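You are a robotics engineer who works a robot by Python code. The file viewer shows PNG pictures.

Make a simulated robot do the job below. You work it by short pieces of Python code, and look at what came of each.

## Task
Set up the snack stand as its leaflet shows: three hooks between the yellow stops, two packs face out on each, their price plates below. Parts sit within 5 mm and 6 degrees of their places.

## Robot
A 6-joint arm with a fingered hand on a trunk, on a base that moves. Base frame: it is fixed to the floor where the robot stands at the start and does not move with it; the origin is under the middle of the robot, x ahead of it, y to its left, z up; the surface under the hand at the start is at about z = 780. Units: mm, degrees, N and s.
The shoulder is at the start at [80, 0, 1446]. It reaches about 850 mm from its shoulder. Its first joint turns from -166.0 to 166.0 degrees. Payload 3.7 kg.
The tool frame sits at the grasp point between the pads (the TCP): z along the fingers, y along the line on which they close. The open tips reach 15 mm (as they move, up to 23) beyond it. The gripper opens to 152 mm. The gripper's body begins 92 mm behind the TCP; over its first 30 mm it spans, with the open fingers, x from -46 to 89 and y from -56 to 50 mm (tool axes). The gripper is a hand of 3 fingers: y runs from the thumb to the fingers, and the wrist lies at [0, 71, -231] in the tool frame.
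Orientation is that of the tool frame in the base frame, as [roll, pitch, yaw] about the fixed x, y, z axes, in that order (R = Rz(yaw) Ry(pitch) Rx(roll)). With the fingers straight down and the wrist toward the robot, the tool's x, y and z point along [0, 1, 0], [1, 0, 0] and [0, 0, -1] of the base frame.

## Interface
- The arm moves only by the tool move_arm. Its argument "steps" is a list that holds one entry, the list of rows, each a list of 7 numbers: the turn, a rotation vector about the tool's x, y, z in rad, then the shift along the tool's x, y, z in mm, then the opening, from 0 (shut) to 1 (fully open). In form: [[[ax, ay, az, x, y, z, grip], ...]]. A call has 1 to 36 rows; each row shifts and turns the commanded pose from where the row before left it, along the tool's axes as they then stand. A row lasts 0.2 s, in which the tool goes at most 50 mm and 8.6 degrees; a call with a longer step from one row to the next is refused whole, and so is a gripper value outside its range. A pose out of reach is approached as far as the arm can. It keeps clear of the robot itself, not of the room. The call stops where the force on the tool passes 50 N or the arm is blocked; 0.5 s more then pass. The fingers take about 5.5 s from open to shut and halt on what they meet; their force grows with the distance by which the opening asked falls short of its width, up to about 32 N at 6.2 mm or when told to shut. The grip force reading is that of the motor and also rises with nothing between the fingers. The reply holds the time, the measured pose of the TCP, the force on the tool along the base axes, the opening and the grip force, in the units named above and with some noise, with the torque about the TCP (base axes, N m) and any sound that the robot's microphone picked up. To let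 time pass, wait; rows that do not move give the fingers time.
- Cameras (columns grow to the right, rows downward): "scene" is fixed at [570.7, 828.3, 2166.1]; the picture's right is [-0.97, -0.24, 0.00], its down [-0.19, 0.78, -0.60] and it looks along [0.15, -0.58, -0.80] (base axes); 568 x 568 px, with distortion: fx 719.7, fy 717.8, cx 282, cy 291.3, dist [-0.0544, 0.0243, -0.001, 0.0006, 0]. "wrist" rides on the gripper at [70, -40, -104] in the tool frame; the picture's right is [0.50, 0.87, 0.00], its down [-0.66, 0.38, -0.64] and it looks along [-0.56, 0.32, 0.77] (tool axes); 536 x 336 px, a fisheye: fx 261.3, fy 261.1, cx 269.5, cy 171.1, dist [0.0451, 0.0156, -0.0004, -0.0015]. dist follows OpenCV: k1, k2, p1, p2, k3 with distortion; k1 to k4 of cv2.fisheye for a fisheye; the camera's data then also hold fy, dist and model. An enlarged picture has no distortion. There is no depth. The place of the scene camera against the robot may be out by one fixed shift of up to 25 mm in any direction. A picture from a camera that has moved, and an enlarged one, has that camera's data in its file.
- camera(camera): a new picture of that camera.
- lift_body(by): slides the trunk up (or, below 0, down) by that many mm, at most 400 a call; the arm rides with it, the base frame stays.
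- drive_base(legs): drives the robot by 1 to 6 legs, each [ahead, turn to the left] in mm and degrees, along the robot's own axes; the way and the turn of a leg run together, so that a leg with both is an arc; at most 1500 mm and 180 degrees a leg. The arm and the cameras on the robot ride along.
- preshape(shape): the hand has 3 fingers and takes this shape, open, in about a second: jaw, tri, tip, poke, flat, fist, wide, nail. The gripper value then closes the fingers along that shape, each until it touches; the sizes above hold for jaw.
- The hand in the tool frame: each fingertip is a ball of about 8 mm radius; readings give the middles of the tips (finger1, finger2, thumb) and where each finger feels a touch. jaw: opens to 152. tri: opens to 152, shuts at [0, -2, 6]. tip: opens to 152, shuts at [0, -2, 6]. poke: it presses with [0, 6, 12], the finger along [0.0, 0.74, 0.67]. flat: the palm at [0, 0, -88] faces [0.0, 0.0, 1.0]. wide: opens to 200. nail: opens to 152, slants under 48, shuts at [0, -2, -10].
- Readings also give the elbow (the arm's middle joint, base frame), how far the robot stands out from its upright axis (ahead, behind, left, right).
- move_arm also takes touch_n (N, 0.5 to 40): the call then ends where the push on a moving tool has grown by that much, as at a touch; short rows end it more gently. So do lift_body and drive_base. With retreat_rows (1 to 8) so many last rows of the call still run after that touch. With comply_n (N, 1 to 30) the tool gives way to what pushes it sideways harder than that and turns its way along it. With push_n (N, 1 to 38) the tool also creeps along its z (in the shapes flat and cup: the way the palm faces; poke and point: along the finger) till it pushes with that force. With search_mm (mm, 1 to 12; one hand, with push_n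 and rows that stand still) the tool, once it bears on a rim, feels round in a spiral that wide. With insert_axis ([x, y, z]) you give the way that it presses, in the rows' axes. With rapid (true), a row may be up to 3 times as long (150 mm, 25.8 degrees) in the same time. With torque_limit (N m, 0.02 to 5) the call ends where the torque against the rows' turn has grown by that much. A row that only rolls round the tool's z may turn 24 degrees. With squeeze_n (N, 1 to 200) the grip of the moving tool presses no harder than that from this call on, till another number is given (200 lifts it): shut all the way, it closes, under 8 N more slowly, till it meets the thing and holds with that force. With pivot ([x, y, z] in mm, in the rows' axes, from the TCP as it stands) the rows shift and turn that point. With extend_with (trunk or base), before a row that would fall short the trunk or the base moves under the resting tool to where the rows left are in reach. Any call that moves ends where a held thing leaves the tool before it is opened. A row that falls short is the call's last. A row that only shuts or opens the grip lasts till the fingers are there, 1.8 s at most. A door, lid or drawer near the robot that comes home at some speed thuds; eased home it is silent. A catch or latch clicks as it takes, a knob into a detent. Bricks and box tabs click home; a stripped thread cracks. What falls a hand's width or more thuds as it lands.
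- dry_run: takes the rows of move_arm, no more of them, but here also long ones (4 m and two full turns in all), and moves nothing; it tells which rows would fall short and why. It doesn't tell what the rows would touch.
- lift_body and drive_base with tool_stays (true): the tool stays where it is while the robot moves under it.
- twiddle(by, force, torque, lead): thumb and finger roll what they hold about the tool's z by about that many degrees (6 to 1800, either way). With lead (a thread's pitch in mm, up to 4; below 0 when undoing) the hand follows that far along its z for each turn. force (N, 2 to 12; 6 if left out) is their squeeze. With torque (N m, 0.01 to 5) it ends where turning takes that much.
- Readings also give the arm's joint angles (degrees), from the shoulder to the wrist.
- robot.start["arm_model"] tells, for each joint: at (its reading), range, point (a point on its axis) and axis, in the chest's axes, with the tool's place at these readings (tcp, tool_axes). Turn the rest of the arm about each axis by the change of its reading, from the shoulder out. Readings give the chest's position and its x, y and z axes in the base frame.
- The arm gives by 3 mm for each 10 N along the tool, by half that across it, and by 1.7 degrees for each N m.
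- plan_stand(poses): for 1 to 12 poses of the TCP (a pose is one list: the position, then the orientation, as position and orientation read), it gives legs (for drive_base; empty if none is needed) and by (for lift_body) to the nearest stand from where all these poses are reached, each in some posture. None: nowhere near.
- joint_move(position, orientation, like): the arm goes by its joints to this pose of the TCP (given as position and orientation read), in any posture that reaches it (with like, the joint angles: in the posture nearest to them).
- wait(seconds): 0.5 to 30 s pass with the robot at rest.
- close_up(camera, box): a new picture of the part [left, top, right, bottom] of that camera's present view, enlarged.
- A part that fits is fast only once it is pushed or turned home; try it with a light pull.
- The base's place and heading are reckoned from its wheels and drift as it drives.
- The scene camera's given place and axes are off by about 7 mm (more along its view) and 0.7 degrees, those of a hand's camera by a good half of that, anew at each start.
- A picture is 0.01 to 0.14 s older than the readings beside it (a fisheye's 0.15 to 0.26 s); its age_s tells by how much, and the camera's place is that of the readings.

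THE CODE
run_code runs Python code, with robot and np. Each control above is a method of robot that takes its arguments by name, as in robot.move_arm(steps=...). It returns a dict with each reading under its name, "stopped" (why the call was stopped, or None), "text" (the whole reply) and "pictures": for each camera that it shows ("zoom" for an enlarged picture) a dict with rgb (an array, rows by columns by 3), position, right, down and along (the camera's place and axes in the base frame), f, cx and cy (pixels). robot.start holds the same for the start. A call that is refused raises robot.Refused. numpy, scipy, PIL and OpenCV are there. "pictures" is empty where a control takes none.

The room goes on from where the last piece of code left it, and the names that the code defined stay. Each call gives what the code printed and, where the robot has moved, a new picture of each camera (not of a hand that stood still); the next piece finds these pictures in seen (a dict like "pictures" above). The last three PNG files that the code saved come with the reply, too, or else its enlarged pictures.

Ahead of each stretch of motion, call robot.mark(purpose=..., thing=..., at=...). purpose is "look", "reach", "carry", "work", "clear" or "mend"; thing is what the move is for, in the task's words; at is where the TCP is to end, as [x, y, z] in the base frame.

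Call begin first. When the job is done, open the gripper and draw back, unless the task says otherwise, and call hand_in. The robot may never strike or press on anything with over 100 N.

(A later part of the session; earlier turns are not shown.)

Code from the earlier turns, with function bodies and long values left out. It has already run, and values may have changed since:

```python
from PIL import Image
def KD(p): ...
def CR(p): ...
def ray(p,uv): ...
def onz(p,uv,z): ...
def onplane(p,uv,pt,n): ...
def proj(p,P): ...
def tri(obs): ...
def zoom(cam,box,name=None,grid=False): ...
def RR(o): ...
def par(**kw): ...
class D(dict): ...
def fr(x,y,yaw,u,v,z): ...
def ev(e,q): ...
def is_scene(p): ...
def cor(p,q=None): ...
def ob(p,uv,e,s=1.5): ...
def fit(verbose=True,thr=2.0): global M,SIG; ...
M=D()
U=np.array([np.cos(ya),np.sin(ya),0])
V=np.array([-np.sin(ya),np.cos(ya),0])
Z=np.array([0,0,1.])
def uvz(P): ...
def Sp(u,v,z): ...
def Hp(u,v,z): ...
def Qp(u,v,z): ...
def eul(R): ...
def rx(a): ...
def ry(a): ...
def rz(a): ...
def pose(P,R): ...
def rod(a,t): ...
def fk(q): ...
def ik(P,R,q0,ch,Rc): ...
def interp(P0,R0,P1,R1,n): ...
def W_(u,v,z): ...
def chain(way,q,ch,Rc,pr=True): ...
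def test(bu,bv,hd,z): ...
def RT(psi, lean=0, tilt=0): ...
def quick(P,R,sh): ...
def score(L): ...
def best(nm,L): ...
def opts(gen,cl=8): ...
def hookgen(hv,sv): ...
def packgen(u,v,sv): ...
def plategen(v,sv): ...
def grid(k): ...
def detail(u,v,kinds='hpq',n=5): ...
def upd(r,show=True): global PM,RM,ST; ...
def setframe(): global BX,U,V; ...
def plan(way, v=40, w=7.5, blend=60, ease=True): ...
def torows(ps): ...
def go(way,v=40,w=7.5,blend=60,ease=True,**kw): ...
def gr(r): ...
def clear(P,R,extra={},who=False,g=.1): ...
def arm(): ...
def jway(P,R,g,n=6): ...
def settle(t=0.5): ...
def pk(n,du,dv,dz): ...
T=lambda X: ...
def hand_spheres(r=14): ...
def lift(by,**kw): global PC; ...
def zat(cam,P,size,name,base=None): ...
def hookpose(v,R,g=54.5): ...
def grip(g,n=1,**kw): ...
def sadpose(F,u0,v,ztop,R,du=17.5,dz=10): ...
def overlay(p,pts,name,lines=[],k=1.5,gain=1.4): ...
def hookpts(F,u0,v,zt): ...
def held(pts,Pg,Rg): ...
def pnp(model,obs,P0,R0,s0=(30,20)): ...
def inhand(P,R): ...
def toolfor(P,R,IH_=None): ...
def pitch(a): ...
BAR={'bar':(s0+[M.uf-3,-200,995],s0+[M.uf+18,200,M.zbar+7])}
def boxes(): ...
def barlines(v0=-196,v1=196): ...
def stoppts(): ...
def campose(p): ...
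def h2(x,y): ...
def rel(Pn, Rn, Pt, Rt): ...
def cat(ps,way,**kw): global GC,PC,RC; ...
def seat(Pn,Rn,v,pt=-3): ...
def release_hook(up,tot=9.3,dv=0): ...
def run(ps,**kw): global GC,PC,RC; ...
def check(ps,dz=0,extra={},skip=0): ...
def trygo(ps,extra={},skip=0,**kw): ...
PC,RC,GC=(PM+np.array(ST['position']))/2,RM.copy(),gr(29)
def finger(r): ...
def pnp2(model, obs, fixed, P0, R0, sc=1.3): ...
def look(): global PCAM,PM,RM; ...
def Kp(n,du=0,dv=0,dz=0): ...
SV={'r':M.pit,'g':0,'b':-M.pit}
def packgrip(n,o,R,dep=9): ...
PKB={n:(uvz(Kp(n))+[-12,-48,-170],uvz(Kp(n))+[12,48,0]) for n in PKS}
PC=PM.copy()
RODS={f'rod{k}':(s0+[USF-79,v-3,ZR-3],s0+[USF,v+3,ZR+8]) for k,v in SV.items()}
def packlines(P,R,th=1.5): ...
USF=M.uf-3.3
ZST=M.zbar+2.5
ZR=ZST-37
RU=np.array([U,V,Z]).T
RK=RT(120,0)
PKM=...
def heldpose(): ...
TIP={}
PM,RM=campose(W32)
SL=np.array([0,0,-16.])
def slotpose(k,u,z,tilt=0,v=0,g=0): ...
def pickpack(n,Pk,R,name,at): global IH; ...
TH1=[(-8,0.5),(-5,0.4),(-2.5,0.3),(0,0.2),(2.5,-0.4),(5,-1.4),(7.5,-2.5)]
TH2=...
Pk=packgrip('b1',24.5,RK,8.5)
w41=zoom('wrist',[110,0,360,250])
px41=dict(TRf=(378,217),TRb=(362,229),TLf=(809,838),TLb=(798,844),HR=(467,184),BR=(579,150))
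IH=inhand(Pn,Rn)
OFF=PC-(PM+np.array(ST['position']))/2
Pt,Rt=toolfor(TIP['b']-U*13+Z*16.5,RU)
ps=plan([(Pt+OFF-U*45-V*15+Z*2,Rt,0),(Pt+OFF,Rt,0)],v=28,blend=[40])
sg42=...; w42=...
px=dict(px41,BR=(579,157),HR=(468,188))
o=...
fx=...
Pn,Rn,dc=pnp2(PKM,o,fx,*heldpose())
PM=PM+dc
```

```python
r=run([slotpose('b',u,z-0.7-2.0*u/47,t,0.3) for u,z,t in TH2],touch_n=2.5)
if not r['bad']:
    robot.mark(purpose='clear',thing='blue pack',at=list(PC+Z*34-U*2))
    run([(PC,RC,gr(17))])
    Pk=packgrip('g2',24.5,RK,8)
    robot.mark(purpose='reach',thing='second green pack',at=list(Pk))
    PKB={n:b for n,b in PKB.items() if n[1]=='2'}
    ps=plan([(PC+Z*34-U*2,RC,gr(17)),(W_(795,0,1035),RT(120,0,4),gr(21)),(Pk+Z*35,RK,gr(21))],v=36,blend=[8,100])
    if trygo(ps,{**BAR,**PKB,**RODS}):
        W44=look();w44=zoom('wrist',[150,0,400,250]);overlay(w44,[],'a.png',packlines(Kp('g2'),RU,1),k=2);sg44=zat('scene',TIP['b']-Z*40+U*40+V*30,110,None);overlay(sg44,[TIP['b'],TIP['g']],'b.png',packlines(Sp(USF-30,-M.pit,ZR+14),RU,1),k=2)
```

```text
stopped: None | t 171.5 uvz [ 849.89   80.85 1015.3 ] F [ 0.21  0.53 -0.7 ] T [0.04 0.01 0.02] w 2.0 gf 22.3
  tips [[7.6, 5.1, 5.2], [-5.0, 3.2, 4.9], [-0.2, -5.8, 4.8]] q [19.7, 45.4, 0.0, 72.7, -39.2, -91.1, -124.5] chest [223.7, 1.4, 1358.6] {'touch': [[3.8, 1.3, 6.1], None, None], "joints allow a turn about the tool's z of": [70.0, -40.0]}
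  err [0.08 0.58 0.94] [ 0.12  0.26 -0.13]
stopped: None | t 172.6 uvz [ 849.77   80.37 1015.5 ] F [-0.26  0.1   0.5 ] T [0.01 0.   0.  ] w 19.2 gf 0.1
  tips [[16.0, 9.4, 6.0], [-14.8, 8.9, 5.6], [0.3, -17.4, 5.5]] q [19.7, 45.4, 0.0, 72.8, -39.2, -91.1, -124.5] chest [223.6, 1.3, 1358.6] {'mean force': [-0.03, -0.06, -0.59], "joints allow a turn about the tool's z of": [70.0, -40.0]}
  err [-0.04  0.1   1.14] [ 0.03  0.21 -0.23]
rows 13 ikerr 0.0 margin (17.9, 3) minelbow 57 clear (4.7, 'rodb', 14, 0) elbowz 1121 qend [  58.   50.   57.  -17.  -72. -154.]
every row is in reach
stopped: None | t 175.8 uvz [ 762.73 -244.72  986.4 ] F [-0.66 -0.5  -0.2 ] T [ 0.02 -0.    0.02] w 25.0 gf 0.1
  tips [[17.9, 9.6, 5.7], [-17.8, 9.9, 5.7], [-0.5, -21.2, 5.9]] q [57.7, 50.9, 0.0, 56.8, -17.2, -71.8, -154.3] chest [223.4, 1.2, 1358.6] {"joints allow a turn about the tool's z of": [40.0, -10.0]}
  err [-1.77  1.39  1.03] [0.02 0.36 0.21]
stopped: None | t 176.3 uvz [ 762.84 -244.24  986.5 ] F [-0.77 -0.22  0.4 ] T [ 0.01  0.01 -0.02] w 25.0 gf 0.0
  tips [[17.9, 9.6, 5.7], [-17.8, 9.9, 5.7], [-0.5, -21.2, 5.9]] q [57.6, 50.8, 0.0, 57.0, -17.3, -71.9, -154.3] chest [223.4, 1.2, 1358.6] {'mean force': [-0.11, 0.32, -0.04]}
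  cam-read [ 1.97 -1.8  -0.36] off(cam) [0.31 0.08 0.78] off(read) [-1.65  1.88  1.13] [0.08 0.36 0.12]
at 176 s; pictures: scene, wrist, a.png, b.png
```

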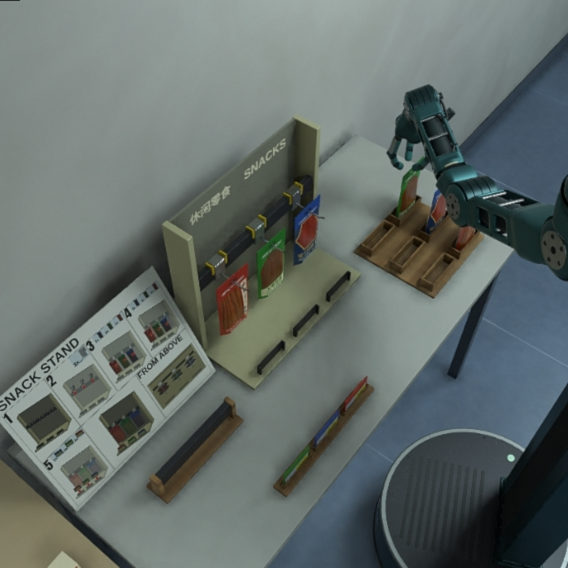

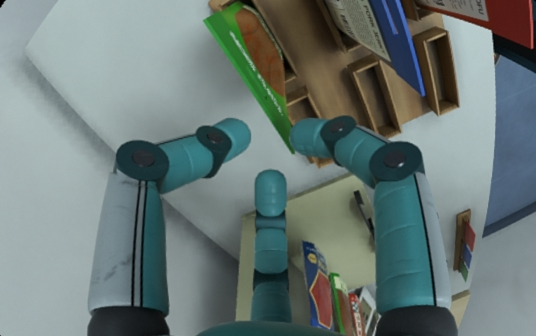

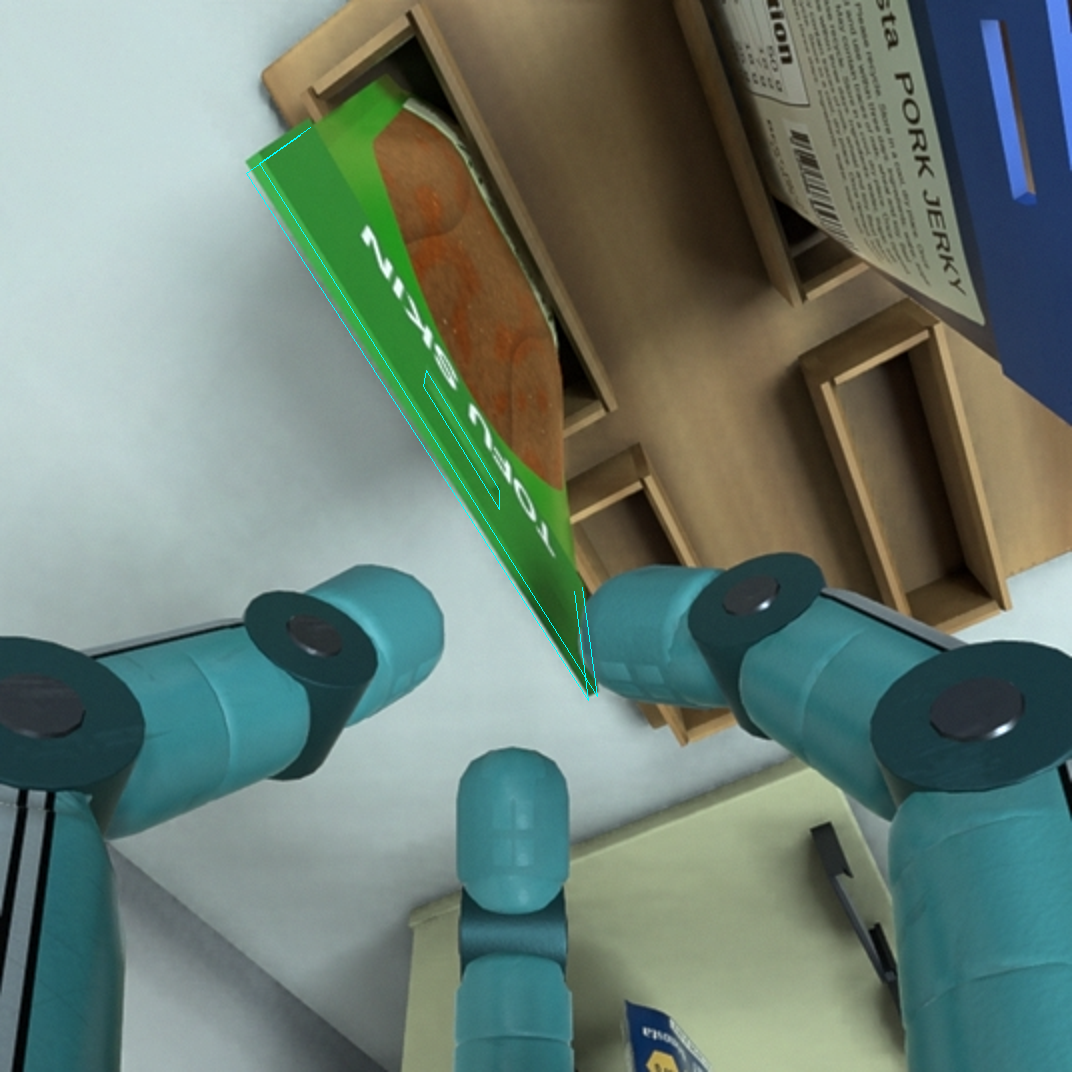

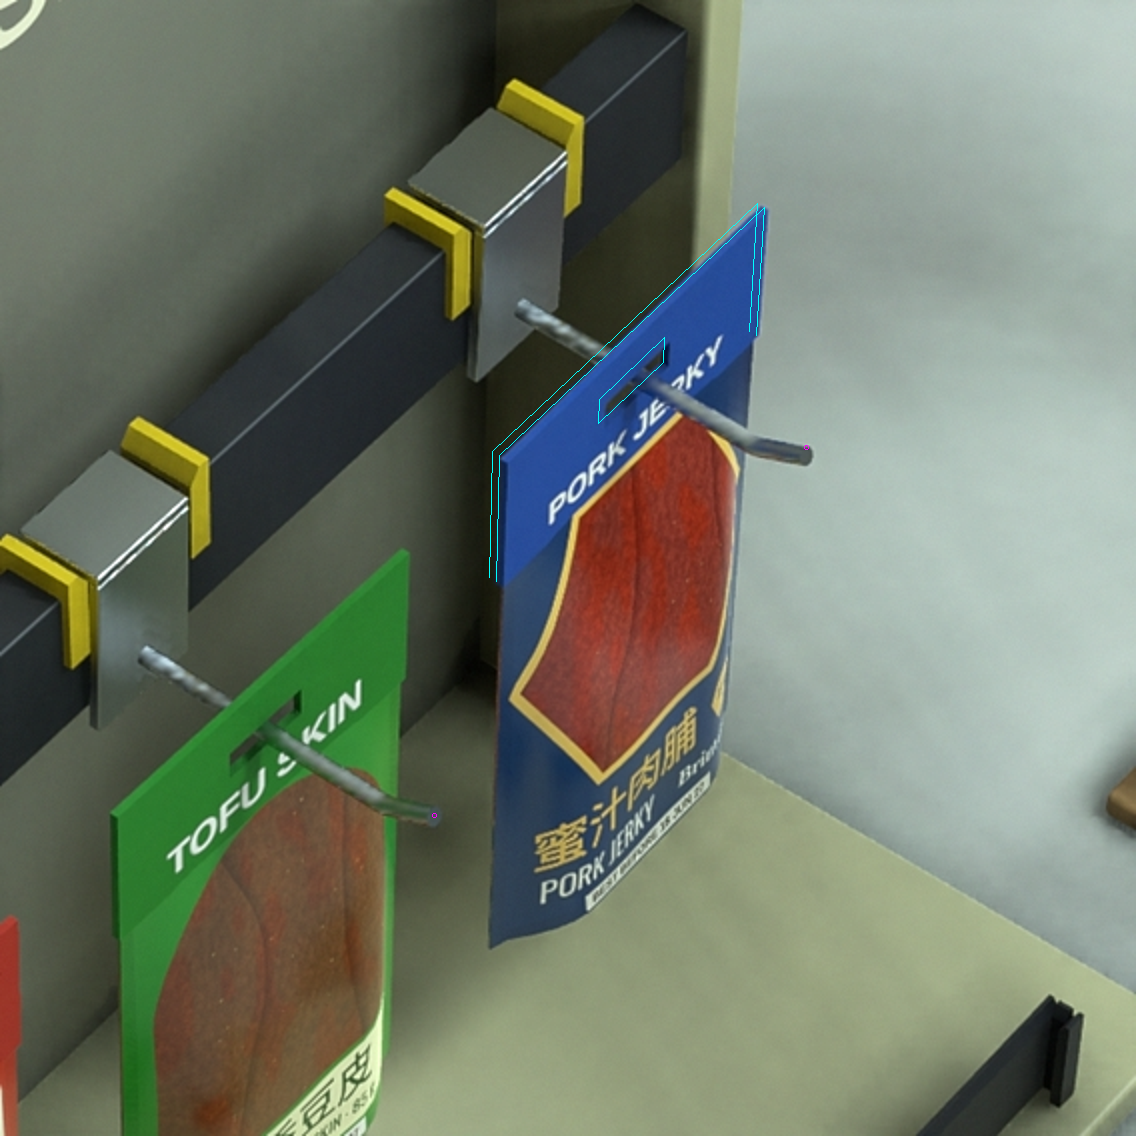

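```python
TIP['b']=onplane(cor(sg44),h2(806,456),Sp(0,SV['b']-0.4,0),V);print(uvz(TIP['b']-Sp(USF,SV['b'],ZST)))
def pickpack(n,Pk,R,name,at):
    global IH
    OFF=PC-(PM+np.array(ST['position']))/2
    ps=plan([(Pk+OFF,R,GC)],v=14);r=run(ps)
    r=run([(PC,RC,0)]*3,squeeze_n=21)
    IH=inhand(Kp(n),RU)
    robot.mark(purpose='carry',thing=name,at=list(at))
    run(plan([(PC+Z*48,RC,0)],v=13))
pickpack('g2',Pk-V*0.5,RK,'second green pack',Sp(USF-44,25,ZR+11))
W45=look();w45=zoom('wrist',[110,0,360,250]);overlay(w45,[],'a.png',packlines(*heldpose(),1),k=2)
```

```text
[-77.77  -0.4  -32.34]
stopped: None | t 177.8 uvz [ 765.24 -247.02  949.8 ] F [ 1.04  0.12 -0.2 ] T [ 0.02 -0.05 -0.04] w 25.0 gf 0.0
  tips [[17.9, 9.6, 5.7], [-17.8, 9.9, 5.7], [-0.5, -21.2, 5.9]] q [57.8, 50.2, 0.0, 50.6, -18.1, -65.1, -152.1] chest [223.4, 1.1, 1358.6] {"joints allow a turn about the tool's z of": [30.0, -10.0]}
  err [0.07 0.58 0.39] [0.06 0.5  0.11]
stopped: None | t 179.7 uvz [ 765.2  -246.93  949.6 ] F [0.32 0.03 0.1 ] T [-0.01  0.01  0.03] w 0.0 gf 21.3
  tips [[8.3, 4.8, 6.0], [-5.6, 2.8, 4.8], [-0.1, -5.9, 5.3]] q [57.8, 50.1, 0.0, 50.6, -18.1, -65.1, -152.1] chest [223.5, 1.2, 1358.6] {'mean force': [0.08, -0.2, -0.03], 'touch': [[4.7, 2.3, 6.3], None, None], "joints allow a turn about the tool's z of": [30.0, -10.0]}
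  err [0.03 0.67 0.19] [-0.03  0.45  0.11]
stopped: None | t 181.2 uvz [ 765.55 -247.75  998.  ] F [ 0.21 -1.   -0.8 ] T [-0.01 -0.01 -0.02] w 0.0 gf 21.0
  tips [[8.3, 4.8, 6.0], [-5.6, 2.8, 4.8], [-0.1, -5.9, 5.3]] q [57.8, 51.7, 0.0, 57.6, -17.0, -73.2, -154.9] chest [223.5, 1.1, 1358.6] {'touch': [[4.3, 1.6, 5.9], None, None], "joints allow a turn about the tool's z of": [40.0, -10.0]}
  err [ 0.39 -0.15  0.59] [0.02 0.36 0.31]
stopped: None | t 181.7 uvz [ 765.33 -247.74  997.7 ] F [-0.18 -0.08 -2.  ] T [ 0.02  0.01 -0.01] w 0.0 gf 21.1
  tips [[8.3, 4.8, 6.0], [-5.6, 2.8, 4.8], [-0.1, -5.9, 5.3]] q [57.8, 51.7, 0.0, 57.6, -17.0, -73.2, -154.9] chest [223.5, 1.0, 1358.6] {'mean force': [0.03, -0.2, -0.83], 'touch': [[3.9, 2.0, 5.7], None, None]}
  cam-read [-1.22 -0.85 -0.8 ] off(cam) [-1.06 -0.99 -0.51] off(read) [ 0.17 -0.14  0.29] [0.14 0.25 0.22]
at 182 s; pictures: scene, wrist, a.png
```

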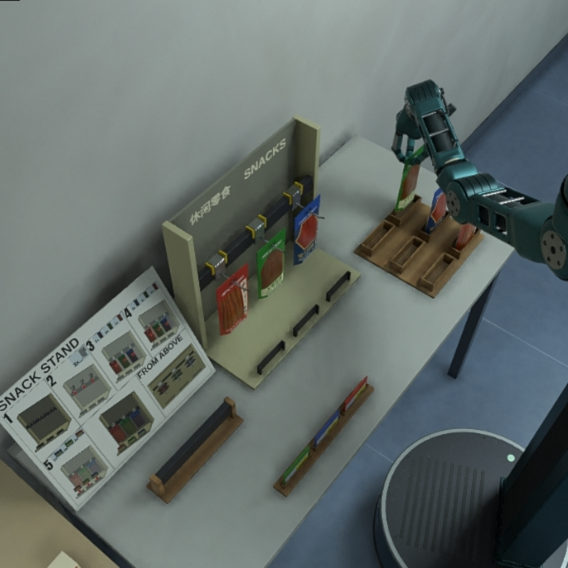

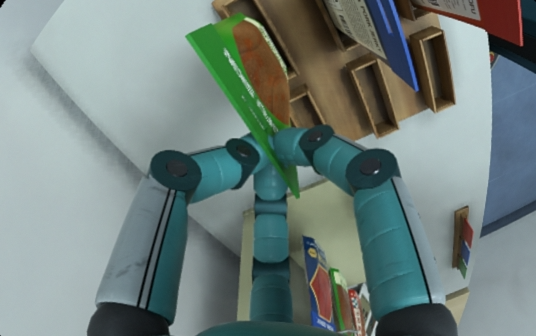

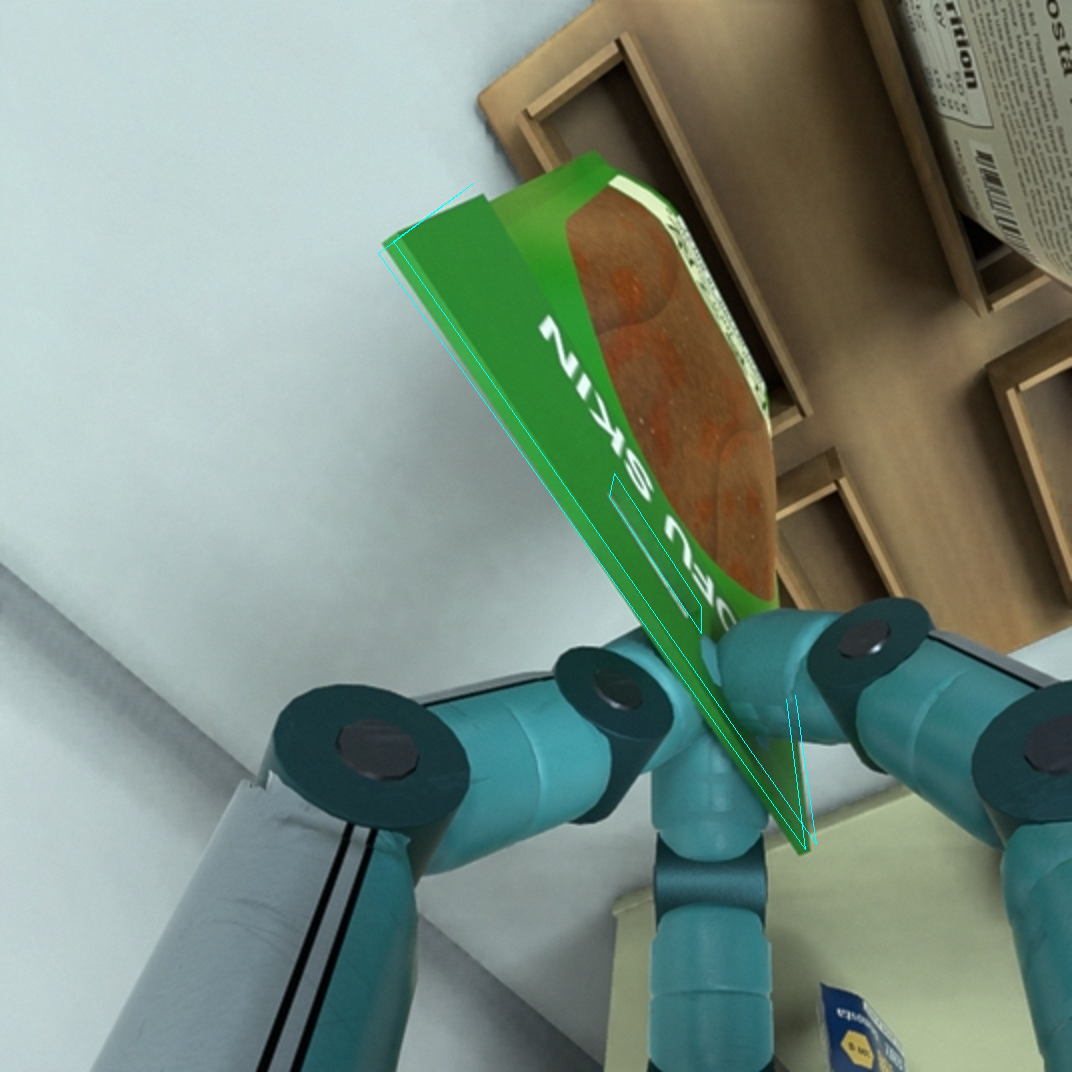

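```python
px45=dict(TRf=(396,233),TRb=(381,244),TLf=(812,849),TLb=(801,855),HR=(485,194),BR=(595,151))
Pn,Rn=pnp(PKM,[(w45,k,h2(*uv)) for k,uv in px45.items()],*heldpose());IH=inhand(Pn,Rn)
print('pinch',Rn.T@(PM+RM@[0,0,6]-Pn))
OFF=PC-(PM+np.array(ST['position']))/2;OFF[2]=0
Pt,Rt=toolfor(TIP['g']-U*13+Z*16.5,RU)
ps=plan([(PC+V*120+U*2+Z*20,RC,0),(Pt+OFF-U*24-V*45+Z*4,Rt,0),(Pt+OFF,Rt,0)],v=32,blend=[60,40])
if trygo(ps,{**BAR,**RODS}):
    W46=look();w46=zoom('wrist',[110,0,360,250]);overlay(w46,[TIP['g']],'a.png',packlines(*heldpose(),1),k=2);sg46=zat('scene',TIP['g']-Z*40,110,None);overlay(sg46,[TIP['g']],'b.png',packlines(*heldpose(),1),k=2)
```

```text
pnp [ 761.42 -272.65  998.21] rot(u,v,z) [ 2.95 -0.09 -0.07] res [ 0.3  0.1  0.2  0.2  0.1  0.4 -0.1 -0.4 -0.9 -0.6  0.4  0.3] sig [0.16 0.12 0.34 0.16 0.16 0.17]
pinch [ 2.62 23.67 -8.55]
rows 17 ikerr 0.0 margin (6.8, 13) minelbow 61 clear (1.6, 'rodg', 14, 15) elbowz 1107 qend [   5.   45.   76.  -44. -106. -121.]
every row is in reach
stopped: None | t 185.5 uvz [ 792.74  210.96 1020.5 ] F [-0.61  1.15 -0.8 ] T [ 0.03 -0.01  0.01] w 0.0 gf 21.0
  tips [[8.3, 4.8, 6.0], [-5.6, 2.8, 4.8], [-0.1, -5.9, 5.3]] q [5.2, 45.1, 0.0, 76.1, -43.6, -107.0, -121.0] chest [223.7, 1.5, 1358.6] {'touch': [[4.2, 1.9, 4.9], None, None], "joints allow a turn about the tool's z of": [20.0, -60.0]}
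  err [-0.92  1.88  1.56] [ 0.11  0.52 -0.35]
stopped: None | t 186.0 uvz [ 792.63  210.69 1020.1 ] F [ 0.24 -0.55 -0.6 ] T [-0.02  0.    0.01] w 0.0 gf 21.2
  tips [[8.3, 4.8, 6.0], [-5.6, 2.8, 4.8], [-0.1, -5.9, 5.3]] q [5.2, 45.0, 0.0, 76.2, -43.6, -106.9, -121.0] chest [223.7, 1.4, 1358.6] {'mean force': [0.47, 0.08, -0.81], 'touch': [[3.4, 2.2, 4.8], None, None]}
  cam-read [ 1.42 -1.37 -0.88] off(cam) [0.4  0.25 0.28] off(read) [-1.02  1.62  1.16] [ 0.26  0.36 -0.27]
at 186 s; pictures: scene, wrist, a.png, b.png
```

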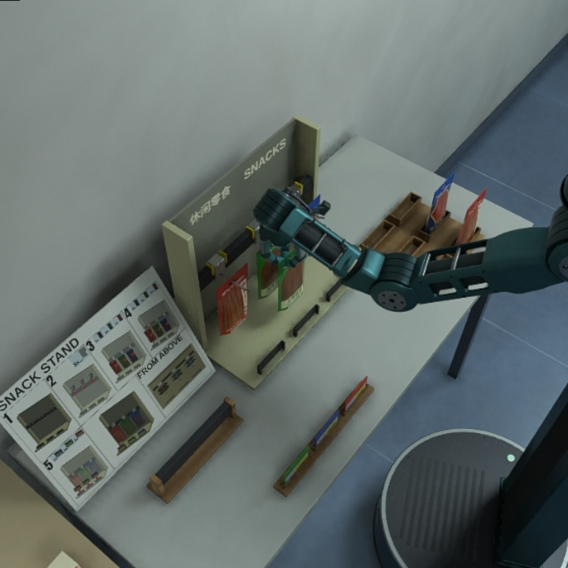

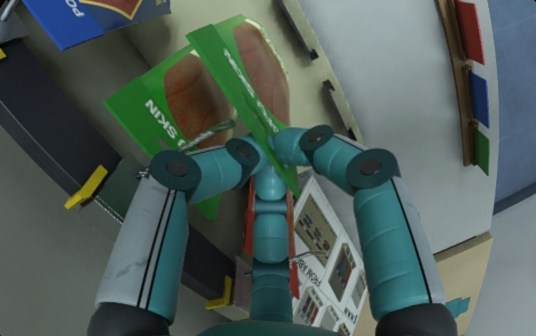

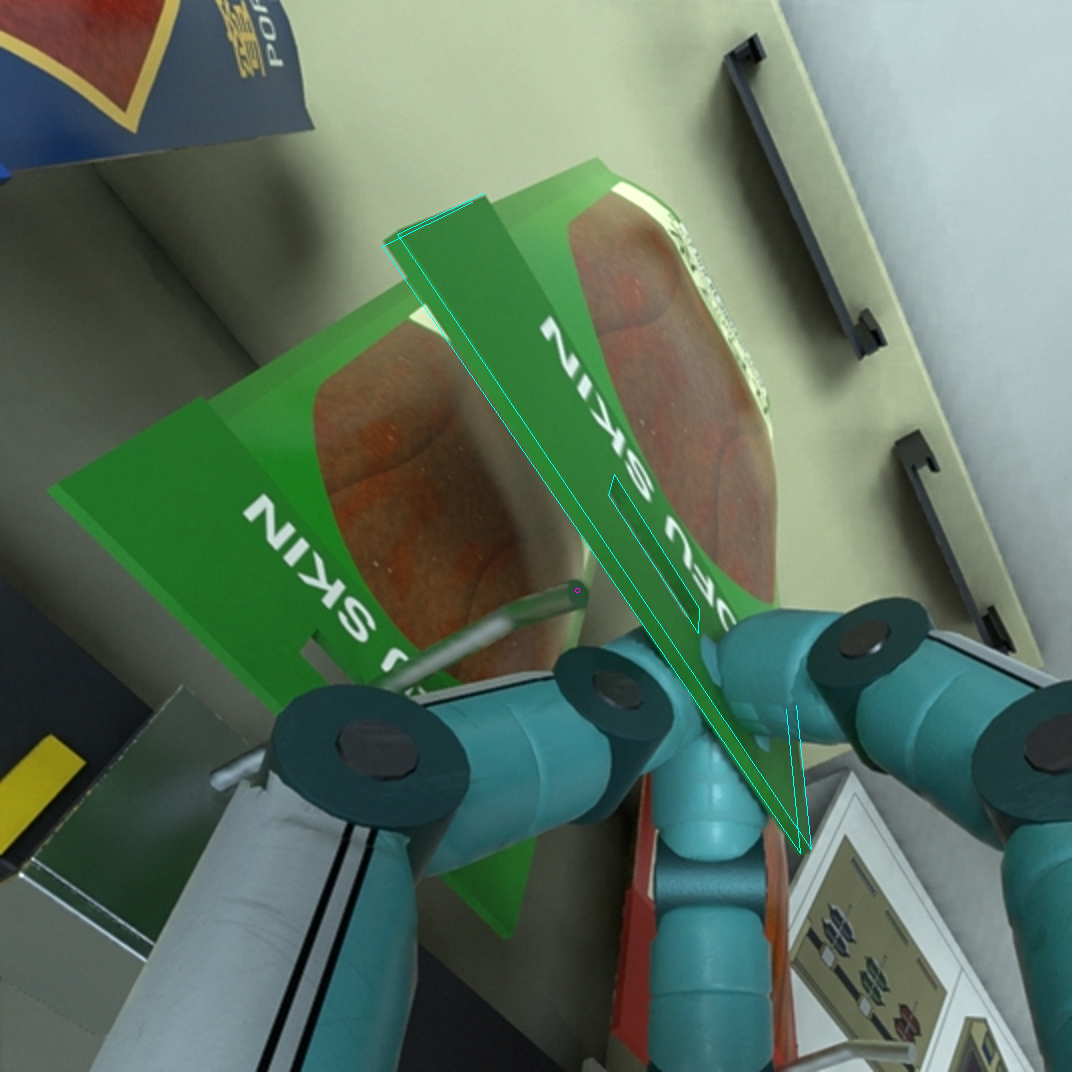

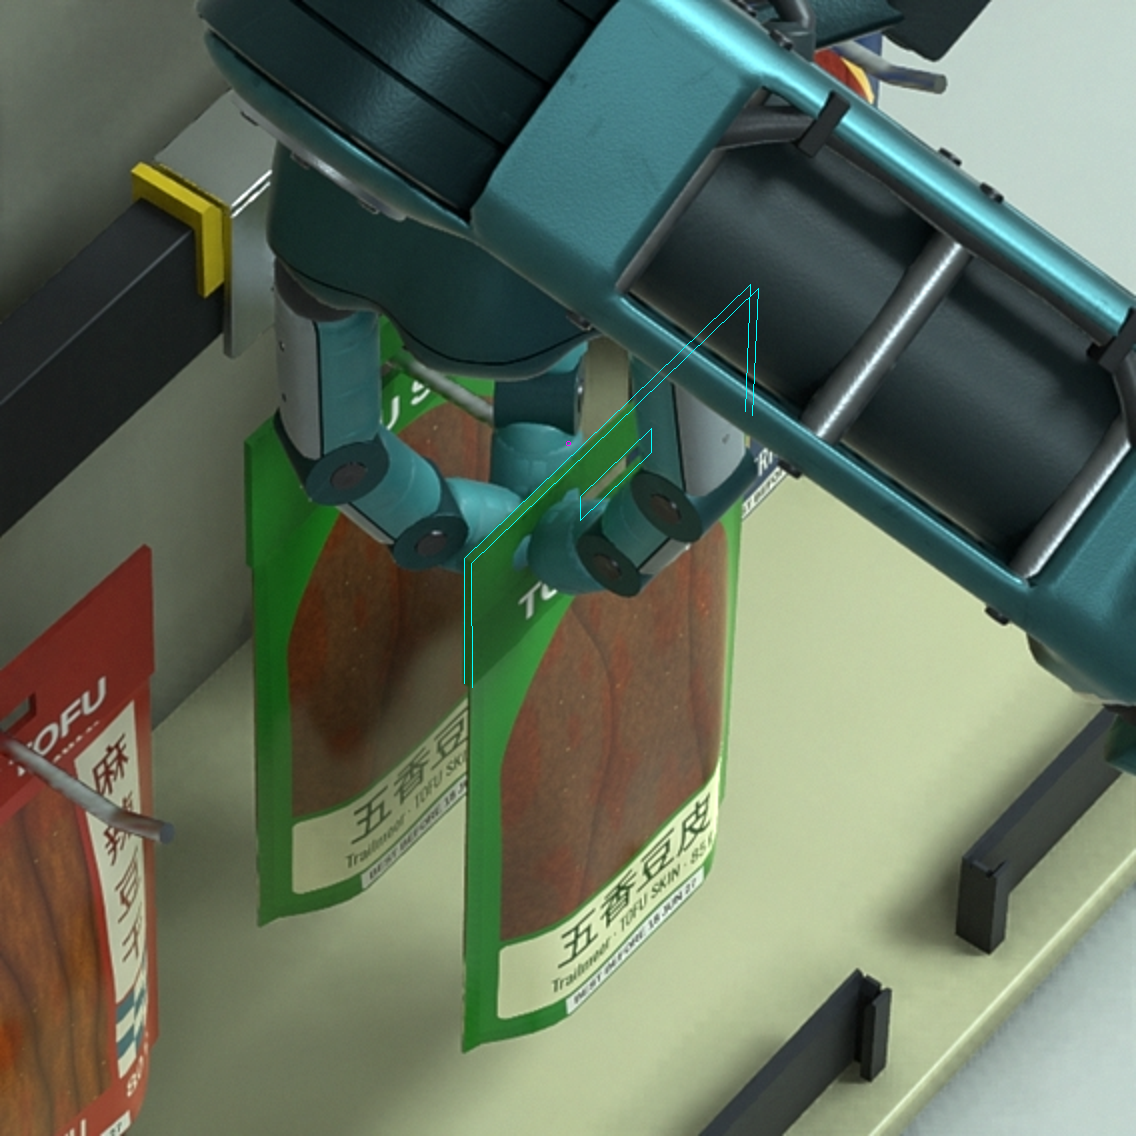

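```python
px=dict(px45,BR=(597,157),HR=(486,196))
o=[(w46,k,h2(*uv)) for k,uv in px.items()]+[(sg46,k,h2(*uv)) for k,uv in dict(BL=(463,1053),TLf=(472,563),HL=(472,688),sTL=(581,497)).items()]
fx=[(w46,TIP['g'],h2(578,594)),(w46,Sp(M.uf-M.sfu,-M.so,M.zbar-M.sb),h2(51,733)),(w46,Sp(M.uf-M.sfu,-M.si,M.zbar-M.sb),h2(86,761))]
Pn,Rn,dc=pnp2(PKM,o,fx,*heldpose());print('slot-tip',uvz(Pn+Rn@SL-TIP['g']))
PM=PM+dc;REF=(PC.copy(),RC.copy(),PM.copy(),Pn+Rn@SL,Rn.copy())
run([slotpose('g',u,z) for u,z in TH1],touch_n=2.5)
W47=look();w47=zoom('wrist',[160,40,340,220],'a.png')
```

```text
pnp2 [ 791.34  185.5  1021.11] rot [ 0.95  0.19 -0.11] camshift [-0.03  0.3  -0.37] res [ 0.1 -0.7  0.1 -0.5  0.2  0.8 -0.1  0.1 -0.9 -0.1  0.5  1.8  2.2 -1.3 -0.4  0.6 -1.1  0.8 -0.7  0.8 -1.1 -1.8  1.2  1.2  0.4  0.6]
slot-tip [-12.26   1.22   0.12]
stopped: None | t 187.8 uvz [ 814.89  209.83 1016.2 ] F [-0.14 -0.17 -0.7 ] T [ 0.01 -0.02 -0.03] w 0.0 gf 21.2
  tips [[8.3, 4.8, 6.0], [-5.6, 2.8, 4.8], [-0.1, -5.9, 5.3]] q [5.5, 48.3, 0.0, 68.1, -43.8, -102.9, -118.5] chest [223.6, 1.3, 1358.6] {'touch': [[3.7, 1.3, 6.7], None, None], "joints allow a turn about the tool's z of": [30.0, -60.0]}
  err [1.57 1.75 0.27] [-0.08  0.27 -0.22]
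stopped: None | t 188.3 uvz [ 814.9   210.06 1016.2 ] F [-0.2   0.46 -0.7 ] T [ 0.    0.   -0.02] w 0.0 gf 20.8
  tips [[8.3, 4.8, 6.0], [-5.6, 2.8, 4.8], [-0.1, -5.9, 5.3]] q [5.5, 48.3, 0.0, 68.2, -43.8, -102.9, -118.5] chest [223.6, 1.3, 1358.6] {'mean force': [-0.22, -0.14, -1.06], 'touch': [[4.4, 1.2, 6.4], None, None]}
  cam-read [ 0.15 -0.51  0.28] off(cam) [1.73 1.46 0.54] off(read) [1.58 1.97 0.27] [-0.01  0.23 -0.16]
at 188 s; pictures: scene, wrist, a.png
```

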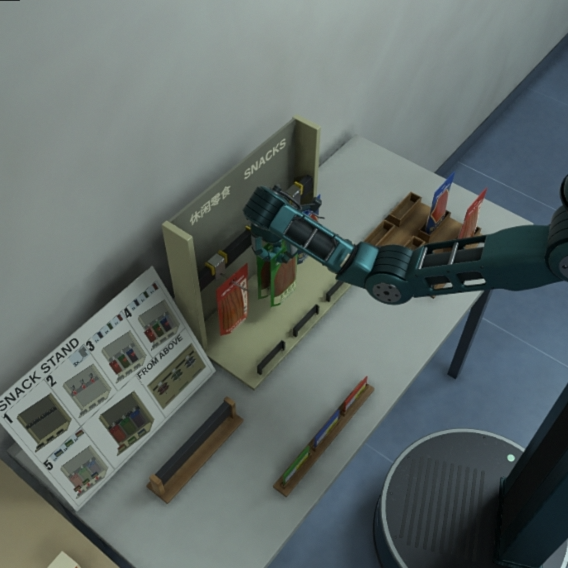

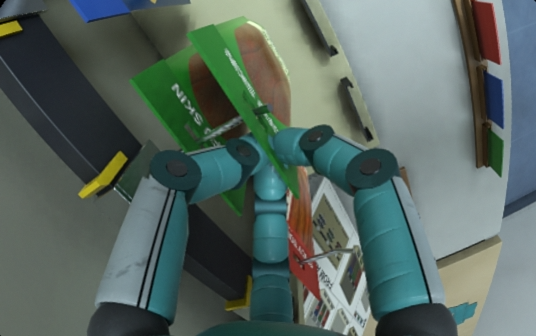

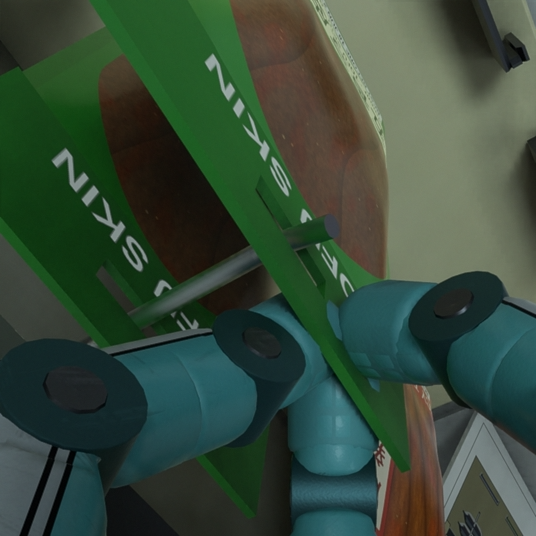

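```python
TH3=[(10.5,-4.0),(13.5,-5.4),(16.5,-5.8),(19.5,-5.8),(22,-5.8),(24.5,-5.8),(27,-5.8),(29.5,-5.8),(31.5,-5.8)]
run([slotpose('g',u,z,0,0.3) for u,z in TH3],touch_n=3)
W48=look();w48=zoom('wrist',[110,0,360,250]);overlay(w48,[TIP['g']],'a.png',packlines(Sp(USF-20,0,ZR+13.5),RU,1)+packlines(Sp(USF-44,0,ZR+13),RU,1),k=2);sg48=zat('scene',TIP['g']-Z*40+U*30,110,None);overlay(sg48,[TIP['g']],'b.png',packlines(Sp(USF-20,0,ZR+13.5),RU,1)+packlines(Sp(USF-44,0,ZR+13),RU,1),k=2)
```

```text
stopped: None | t 190.5 uvz [ 839.17  209.08 1014.5 ] F [-0.64  0.48  0.  ] T [ 0.05 -0.03 -0.06] w 0.0 gf 21.1
  tips [[8.3, 4.8, 6.0], [-5.6, 2.8, 4.8], [-0.1, -5.9, 5.3]] q [6.3, 53.0, 0.0, 57.5, -42.8, -98.0, -114.9] chest [223.6, 1.4, 1358.6] {'touch': [[3.3, 2.0, 5.4], None, None], "joints allow a turn about the tool's z of": [30.0, -60.0]}
  err [1.85 0.7  1.87] [-0.08  0.27 -0.12]
stopped: None | t 191.2 uvz [ 838.97  208.78 1014.4 ] F [-0.05  0.63 -0.6 ] T [ 0.03 -0.01 -0.01] w 0.0 gf 21.1
  tips [[8.3, 4.8, 6.0], [-5.6, 2.8, 4.8], [-0.1, -5.9, 5.3]] q [6.3, 53.0, 0.0, 57.6, -42.8, -98.1, -114.9] chest [223.6, 1.4, 1358.6] {'mean force': [0.03, 0.65, -0.69], 'touch': [[3.9, 2.0, 5.7], None, None]}
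  cam-read [-0.38 -0.02  0.11] off(cam) [1.28 0.37 1.87] off(read) [1.65 0.39 1.77] [ 0.02  0.23 -0.15]
at 191 s; pictures: scene, wrist, a.png, b.png
```

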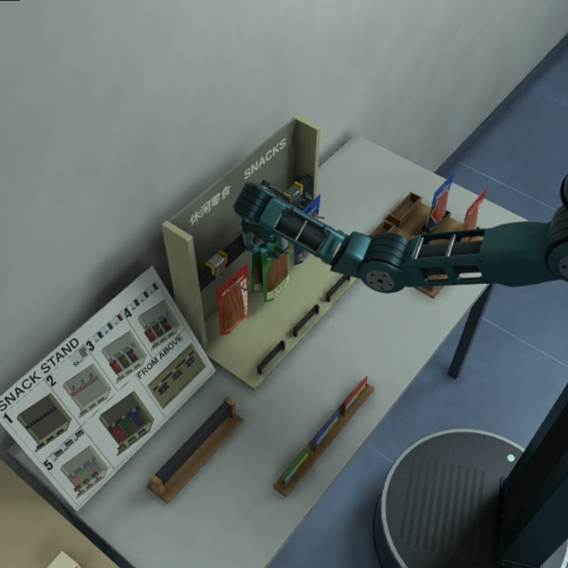

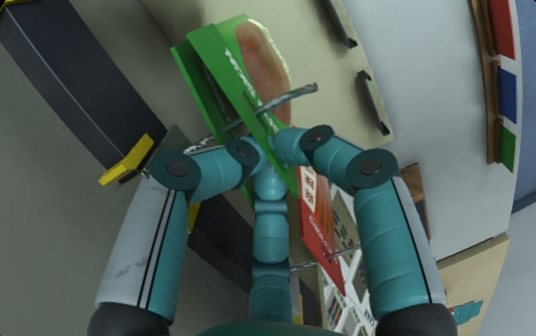

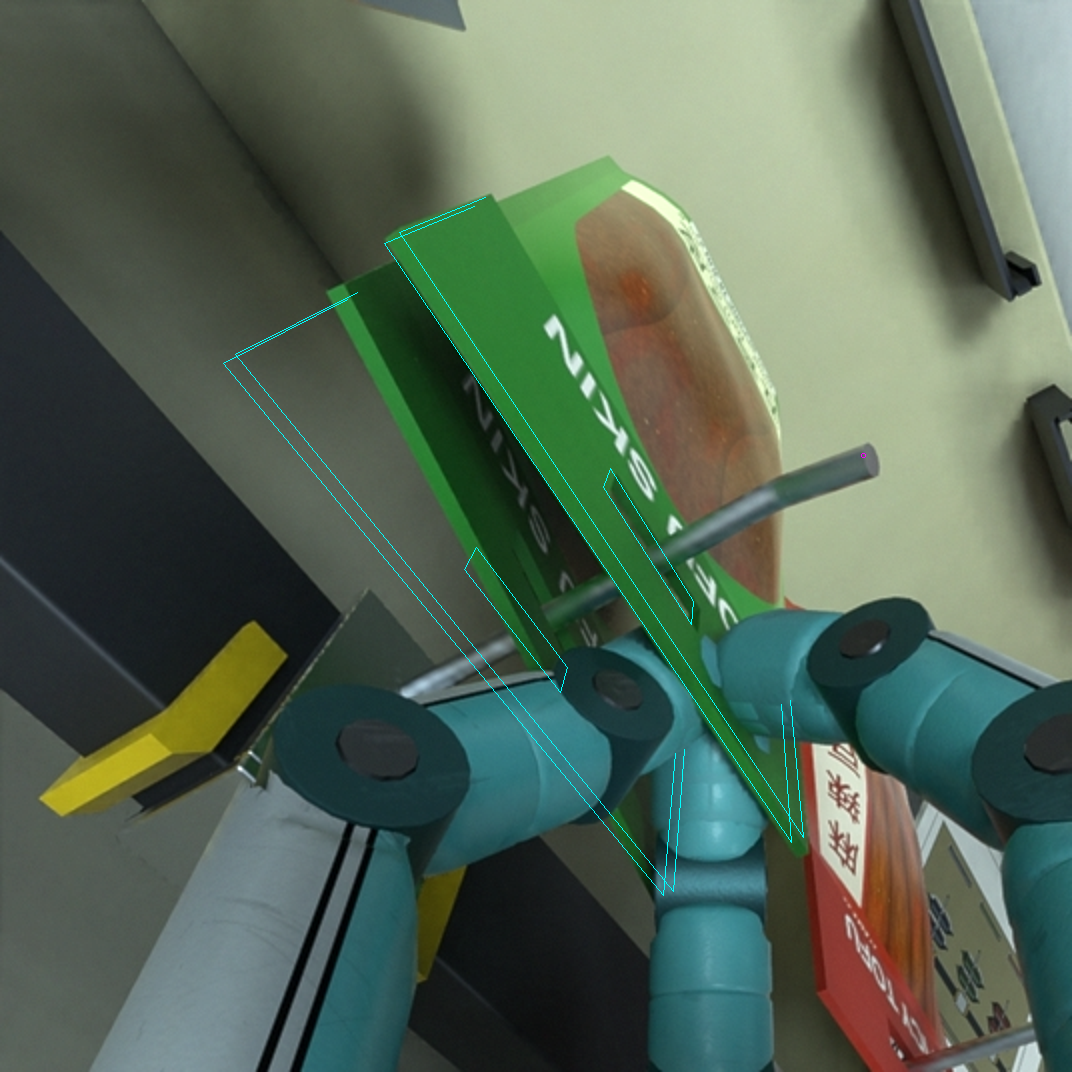

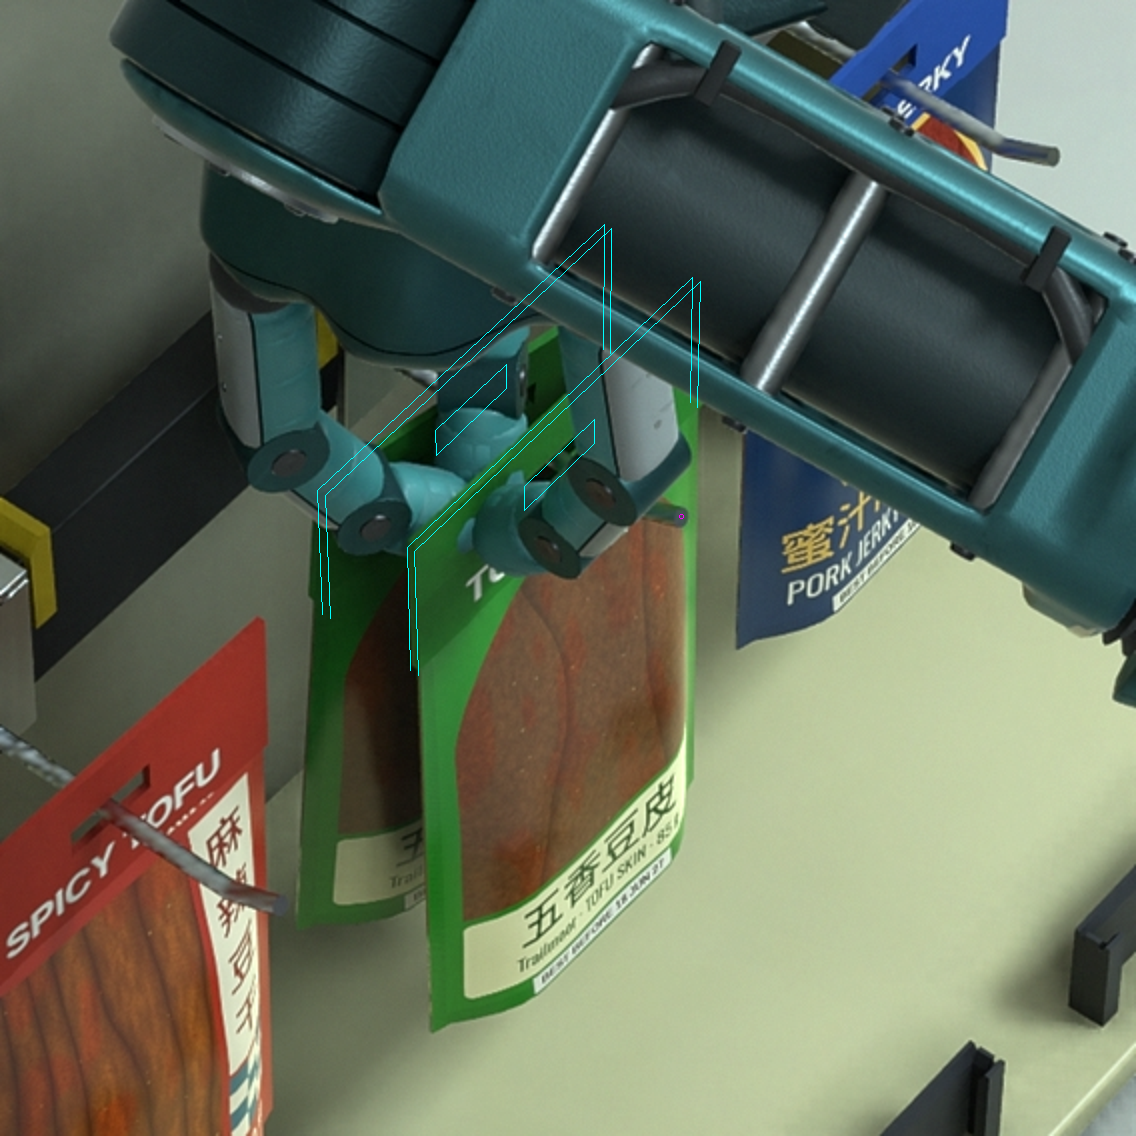

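```python
import inspect
print(uvz(PC),uvz(PM),GC)
print(TH1,TH2,TH3)
print(M)
```

```text
[ 837.32  208.38 1012.63] [ 838.6   208.75 1014.51] 0
[(-8, 0.5), (-5, 0.4), (-2.5, 0.3), (0, 0.2), (2.5, -0.4), (5, -1.4), (7.5, -2.5)] [(10.5, -3.7, 0), (14, -5, 0.5), (18.5, -5.3, 1.5), (23, -5.2, 2.5), (27.5, -5.1, 3.5), (32, -5, 4.5), (36, -4.9, 5.5), (40, -4.8, 6.5), (43.5, -4.9, 7.3), (46, -5.1, 8), (47, -5.3, 8)] [(10.5, -4.0), (13.5, -5.4), (16.5, -5.8), (19.5, -5.8), (22, -5.8), (24.5, -5.8), (27, -5.8), (29.5, -5.8), (31.5, -5.8)]
{'sdx': np.float64(3.013431447868387), 'sdy': np.float64(-10.725001807498886), 'sdz': np.float64(-10.61046168255021), 'srx': np.float64(0.6769170345379438), 'sry': np.float64(-0.3857818661823412), 'srz': np.float64(-0.893504737844722), 'wdx': np.float64(-1.5902607116767868), 'wdy': np.float64(-2.3553321423447873), 'wdz': np.float64(1.5512545804586293), 'wrx': np.float64(0.03474428941106362), 'wry': np.float64(-0.018445876007240507), 'wrz': np.float64(0.038985172011539886), 'sx': np.float64(745.618424808843), 'sy': np.float64(-120.47379100131928), 'syaw': np.float64(-23.31335549909158), 'zb': np.float64(786.5564152454383), 'W': np.float64(208.9119876682877), 'tw': np.float64(13.76764988872988), 'uw': np.float64(147.3543770209563), 'ub': np.float64(214.2681390691046), 'up': np.float64(205.5727849400418), 'zt': np.float64(1175.5489670256968), 'uf': np.float64(151.97536151290117), 'bd': np.float64(14.359772398393202), 'zbar': np.float64(1035.2489346977093), 'bh': np.float64(39.601126704412856), 'pit': np.float64(130.03202914444364), 'sg': np.float64(22.0), 'sh': np.float64(6.528095345165422), 'hw': np.float64(44.525822524749856), 'uh0': np.float64(9.750447257850354), 'uh1': np.float64(19.50442559925758), 'hh': np.float64(30.358567991445668), 'hx':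 np.float64(893.4174863696217), 'hy': np.float64(251.94548977596068), 'hyaw': np.float64(-23.355108128477905), 'hz': np.float64(847.8168072895737), 'hp': np.float64(69.87598057163919), 'sw': np.float64(14.936803777583073), 'sd': np.float64(21.73078647082403), 'sl': np.float64(47.221949249516655), 'rz': np.float64(36.240527094050975), 'rl': np.float64(78.1785758189183), 'rtz': np.float64(31.531205090416382), 'rbl': np.float64(64.40458128706004), 'rbz': np.float64(37.40149150929073), 'hrz': np.float64(782.1781183891333), 'hrL': np.float64(119.60231247223314), 'hrf': np.float64(-19.022900300039236), 'hrb': np.float64(39.785644532353075), 'qx': np.float64(649.2899212954102), 'qy': np.float64(139.3459889530105), 'qyaw': np.float64(-23.391574752794014), 'qz': np.float64(782.4264064375708), 'qL': np.float64(159.5698259991851), 'qD': np.float64(17.81386071643614), 'qp': np.float64(104.85841252757935), 'qw': np.float64(40.66150413016373), 'qt': np.float64(836.3288312979807), 'vv1': np.float64(191.0499686306908), 'vv2': np.float64(178.39461946169777), 'vv3': np.float64(191.15745530956374), 'sfu': np.float64(2.4204017355705227), 'qru': np.float64(0.2126765229269908), 'qrv': np.float64(-0.031471491127759835), 'qbu': np.float64(-0.012536974484299327), 'qbv': np.float64(0.11019926024502152), 'qgu': np.float64(-0.047164664580783784), 'qgv': np.float64(-0.029511567476929325), 'h0v': np.float64(-0.10255381879615946), 'h2v': np.float64(-0.10261103600651023), 'g0x': np.float64(4.857428333109008), 'g0y': np.float64(2.469589038186968), 'g0r': np.float64(-0.12405559575324744), 'g1x': np.float64(-1.4401808267225047), 'g1y': np.float64(1.055077058274482), 'g1r': np.float64(0.020160617752700186), 'kx': np.float64(536.0704688474826), 'ky': np.float64(-453.9856334483147), 'kyaw': np.float64(-23.468904596935563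), 'kz': np.float64(784.3597288645245), 'kpu': np.float64(90.19139102441794), 'kpv': np.float64(66.06705303779526), 'kbu': np.float64(17.342306705558038), 'kbv': np.float64(54.16132998499152), 'kbh': np.float64(27.012638033462192), 'kt': np.float64(952.3659123657195), 'kw': np.float64(47.84549388774513), 'khd': np.float64(40.15375993379355), 'ksw': np.float64(11.902440021870028), 'ks0': np.float64(12.025535064149908), 'ks1': np.float64(19.79996108909999), 'kr1u': np.float64(-0.3837645883244886), 'kr1v': np.float64(-0.0020845456213313372), 'kr1a': np.float64(0.04983894584010034), 'kg1u': np.float64(-0.29999755745497214), 'kg1v': np.float64(-0.16152697569036414), 'kg1a': np.float64(-0.20304258020162771), 'kb1u': np.float64(0.09861446079712669), 'kb1v': np.float64(-0.5281264121488314), 'kb1a': np.float64(-0.07081543164104137), 'kg2u': np.float64(-0.1552283877491103), 'kg2v': np.float64(0.45672507055824074), 'kg2a': np.float64(-0.0007738109942699174), 'kb2u': np.float64(-0.4044717764006321), 'kb2v': np.float64(0.47413444568219737), 'kb2a': np.float64(0.06353968589546685), 'kr2u': np.float64(-0.11187870096964418), 'kr2v': np.float64(0.02391629758693975), 'kr2a': np.float64(-0.15481344708583278), 'si': np.float64(17.088245065300793), 'so': np.float64(22.94957213478439), 'sb': np.float64(19.67617508578821), 'sbk': np.float64(2.541939123796607), 'kth': np.float64(1.0663445510537486)}
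at 191 s; pictures: none, as the robot has not moved
```

```python
ps_=robot.camera(camera='scene')['pictures']['scene'];pw_=robot.camera(camera='wrist')['pictures']['wrist']
Image.fromarray(ps_['rgb']).resize((1136,1136),Image.BICUBIC).save('s.png')
Image.fromarray(np.clip(pw_['rgb']*1.3,0,255).astype(np.uint8)).resize((1072,672),Image.BICUBIC).save('w.png')
z1=zat('scene',TIP['g']+U*45-Z*30,110,'z.png')
```

```text
at 191 s; pictures: s.png, w.png, z.png
```

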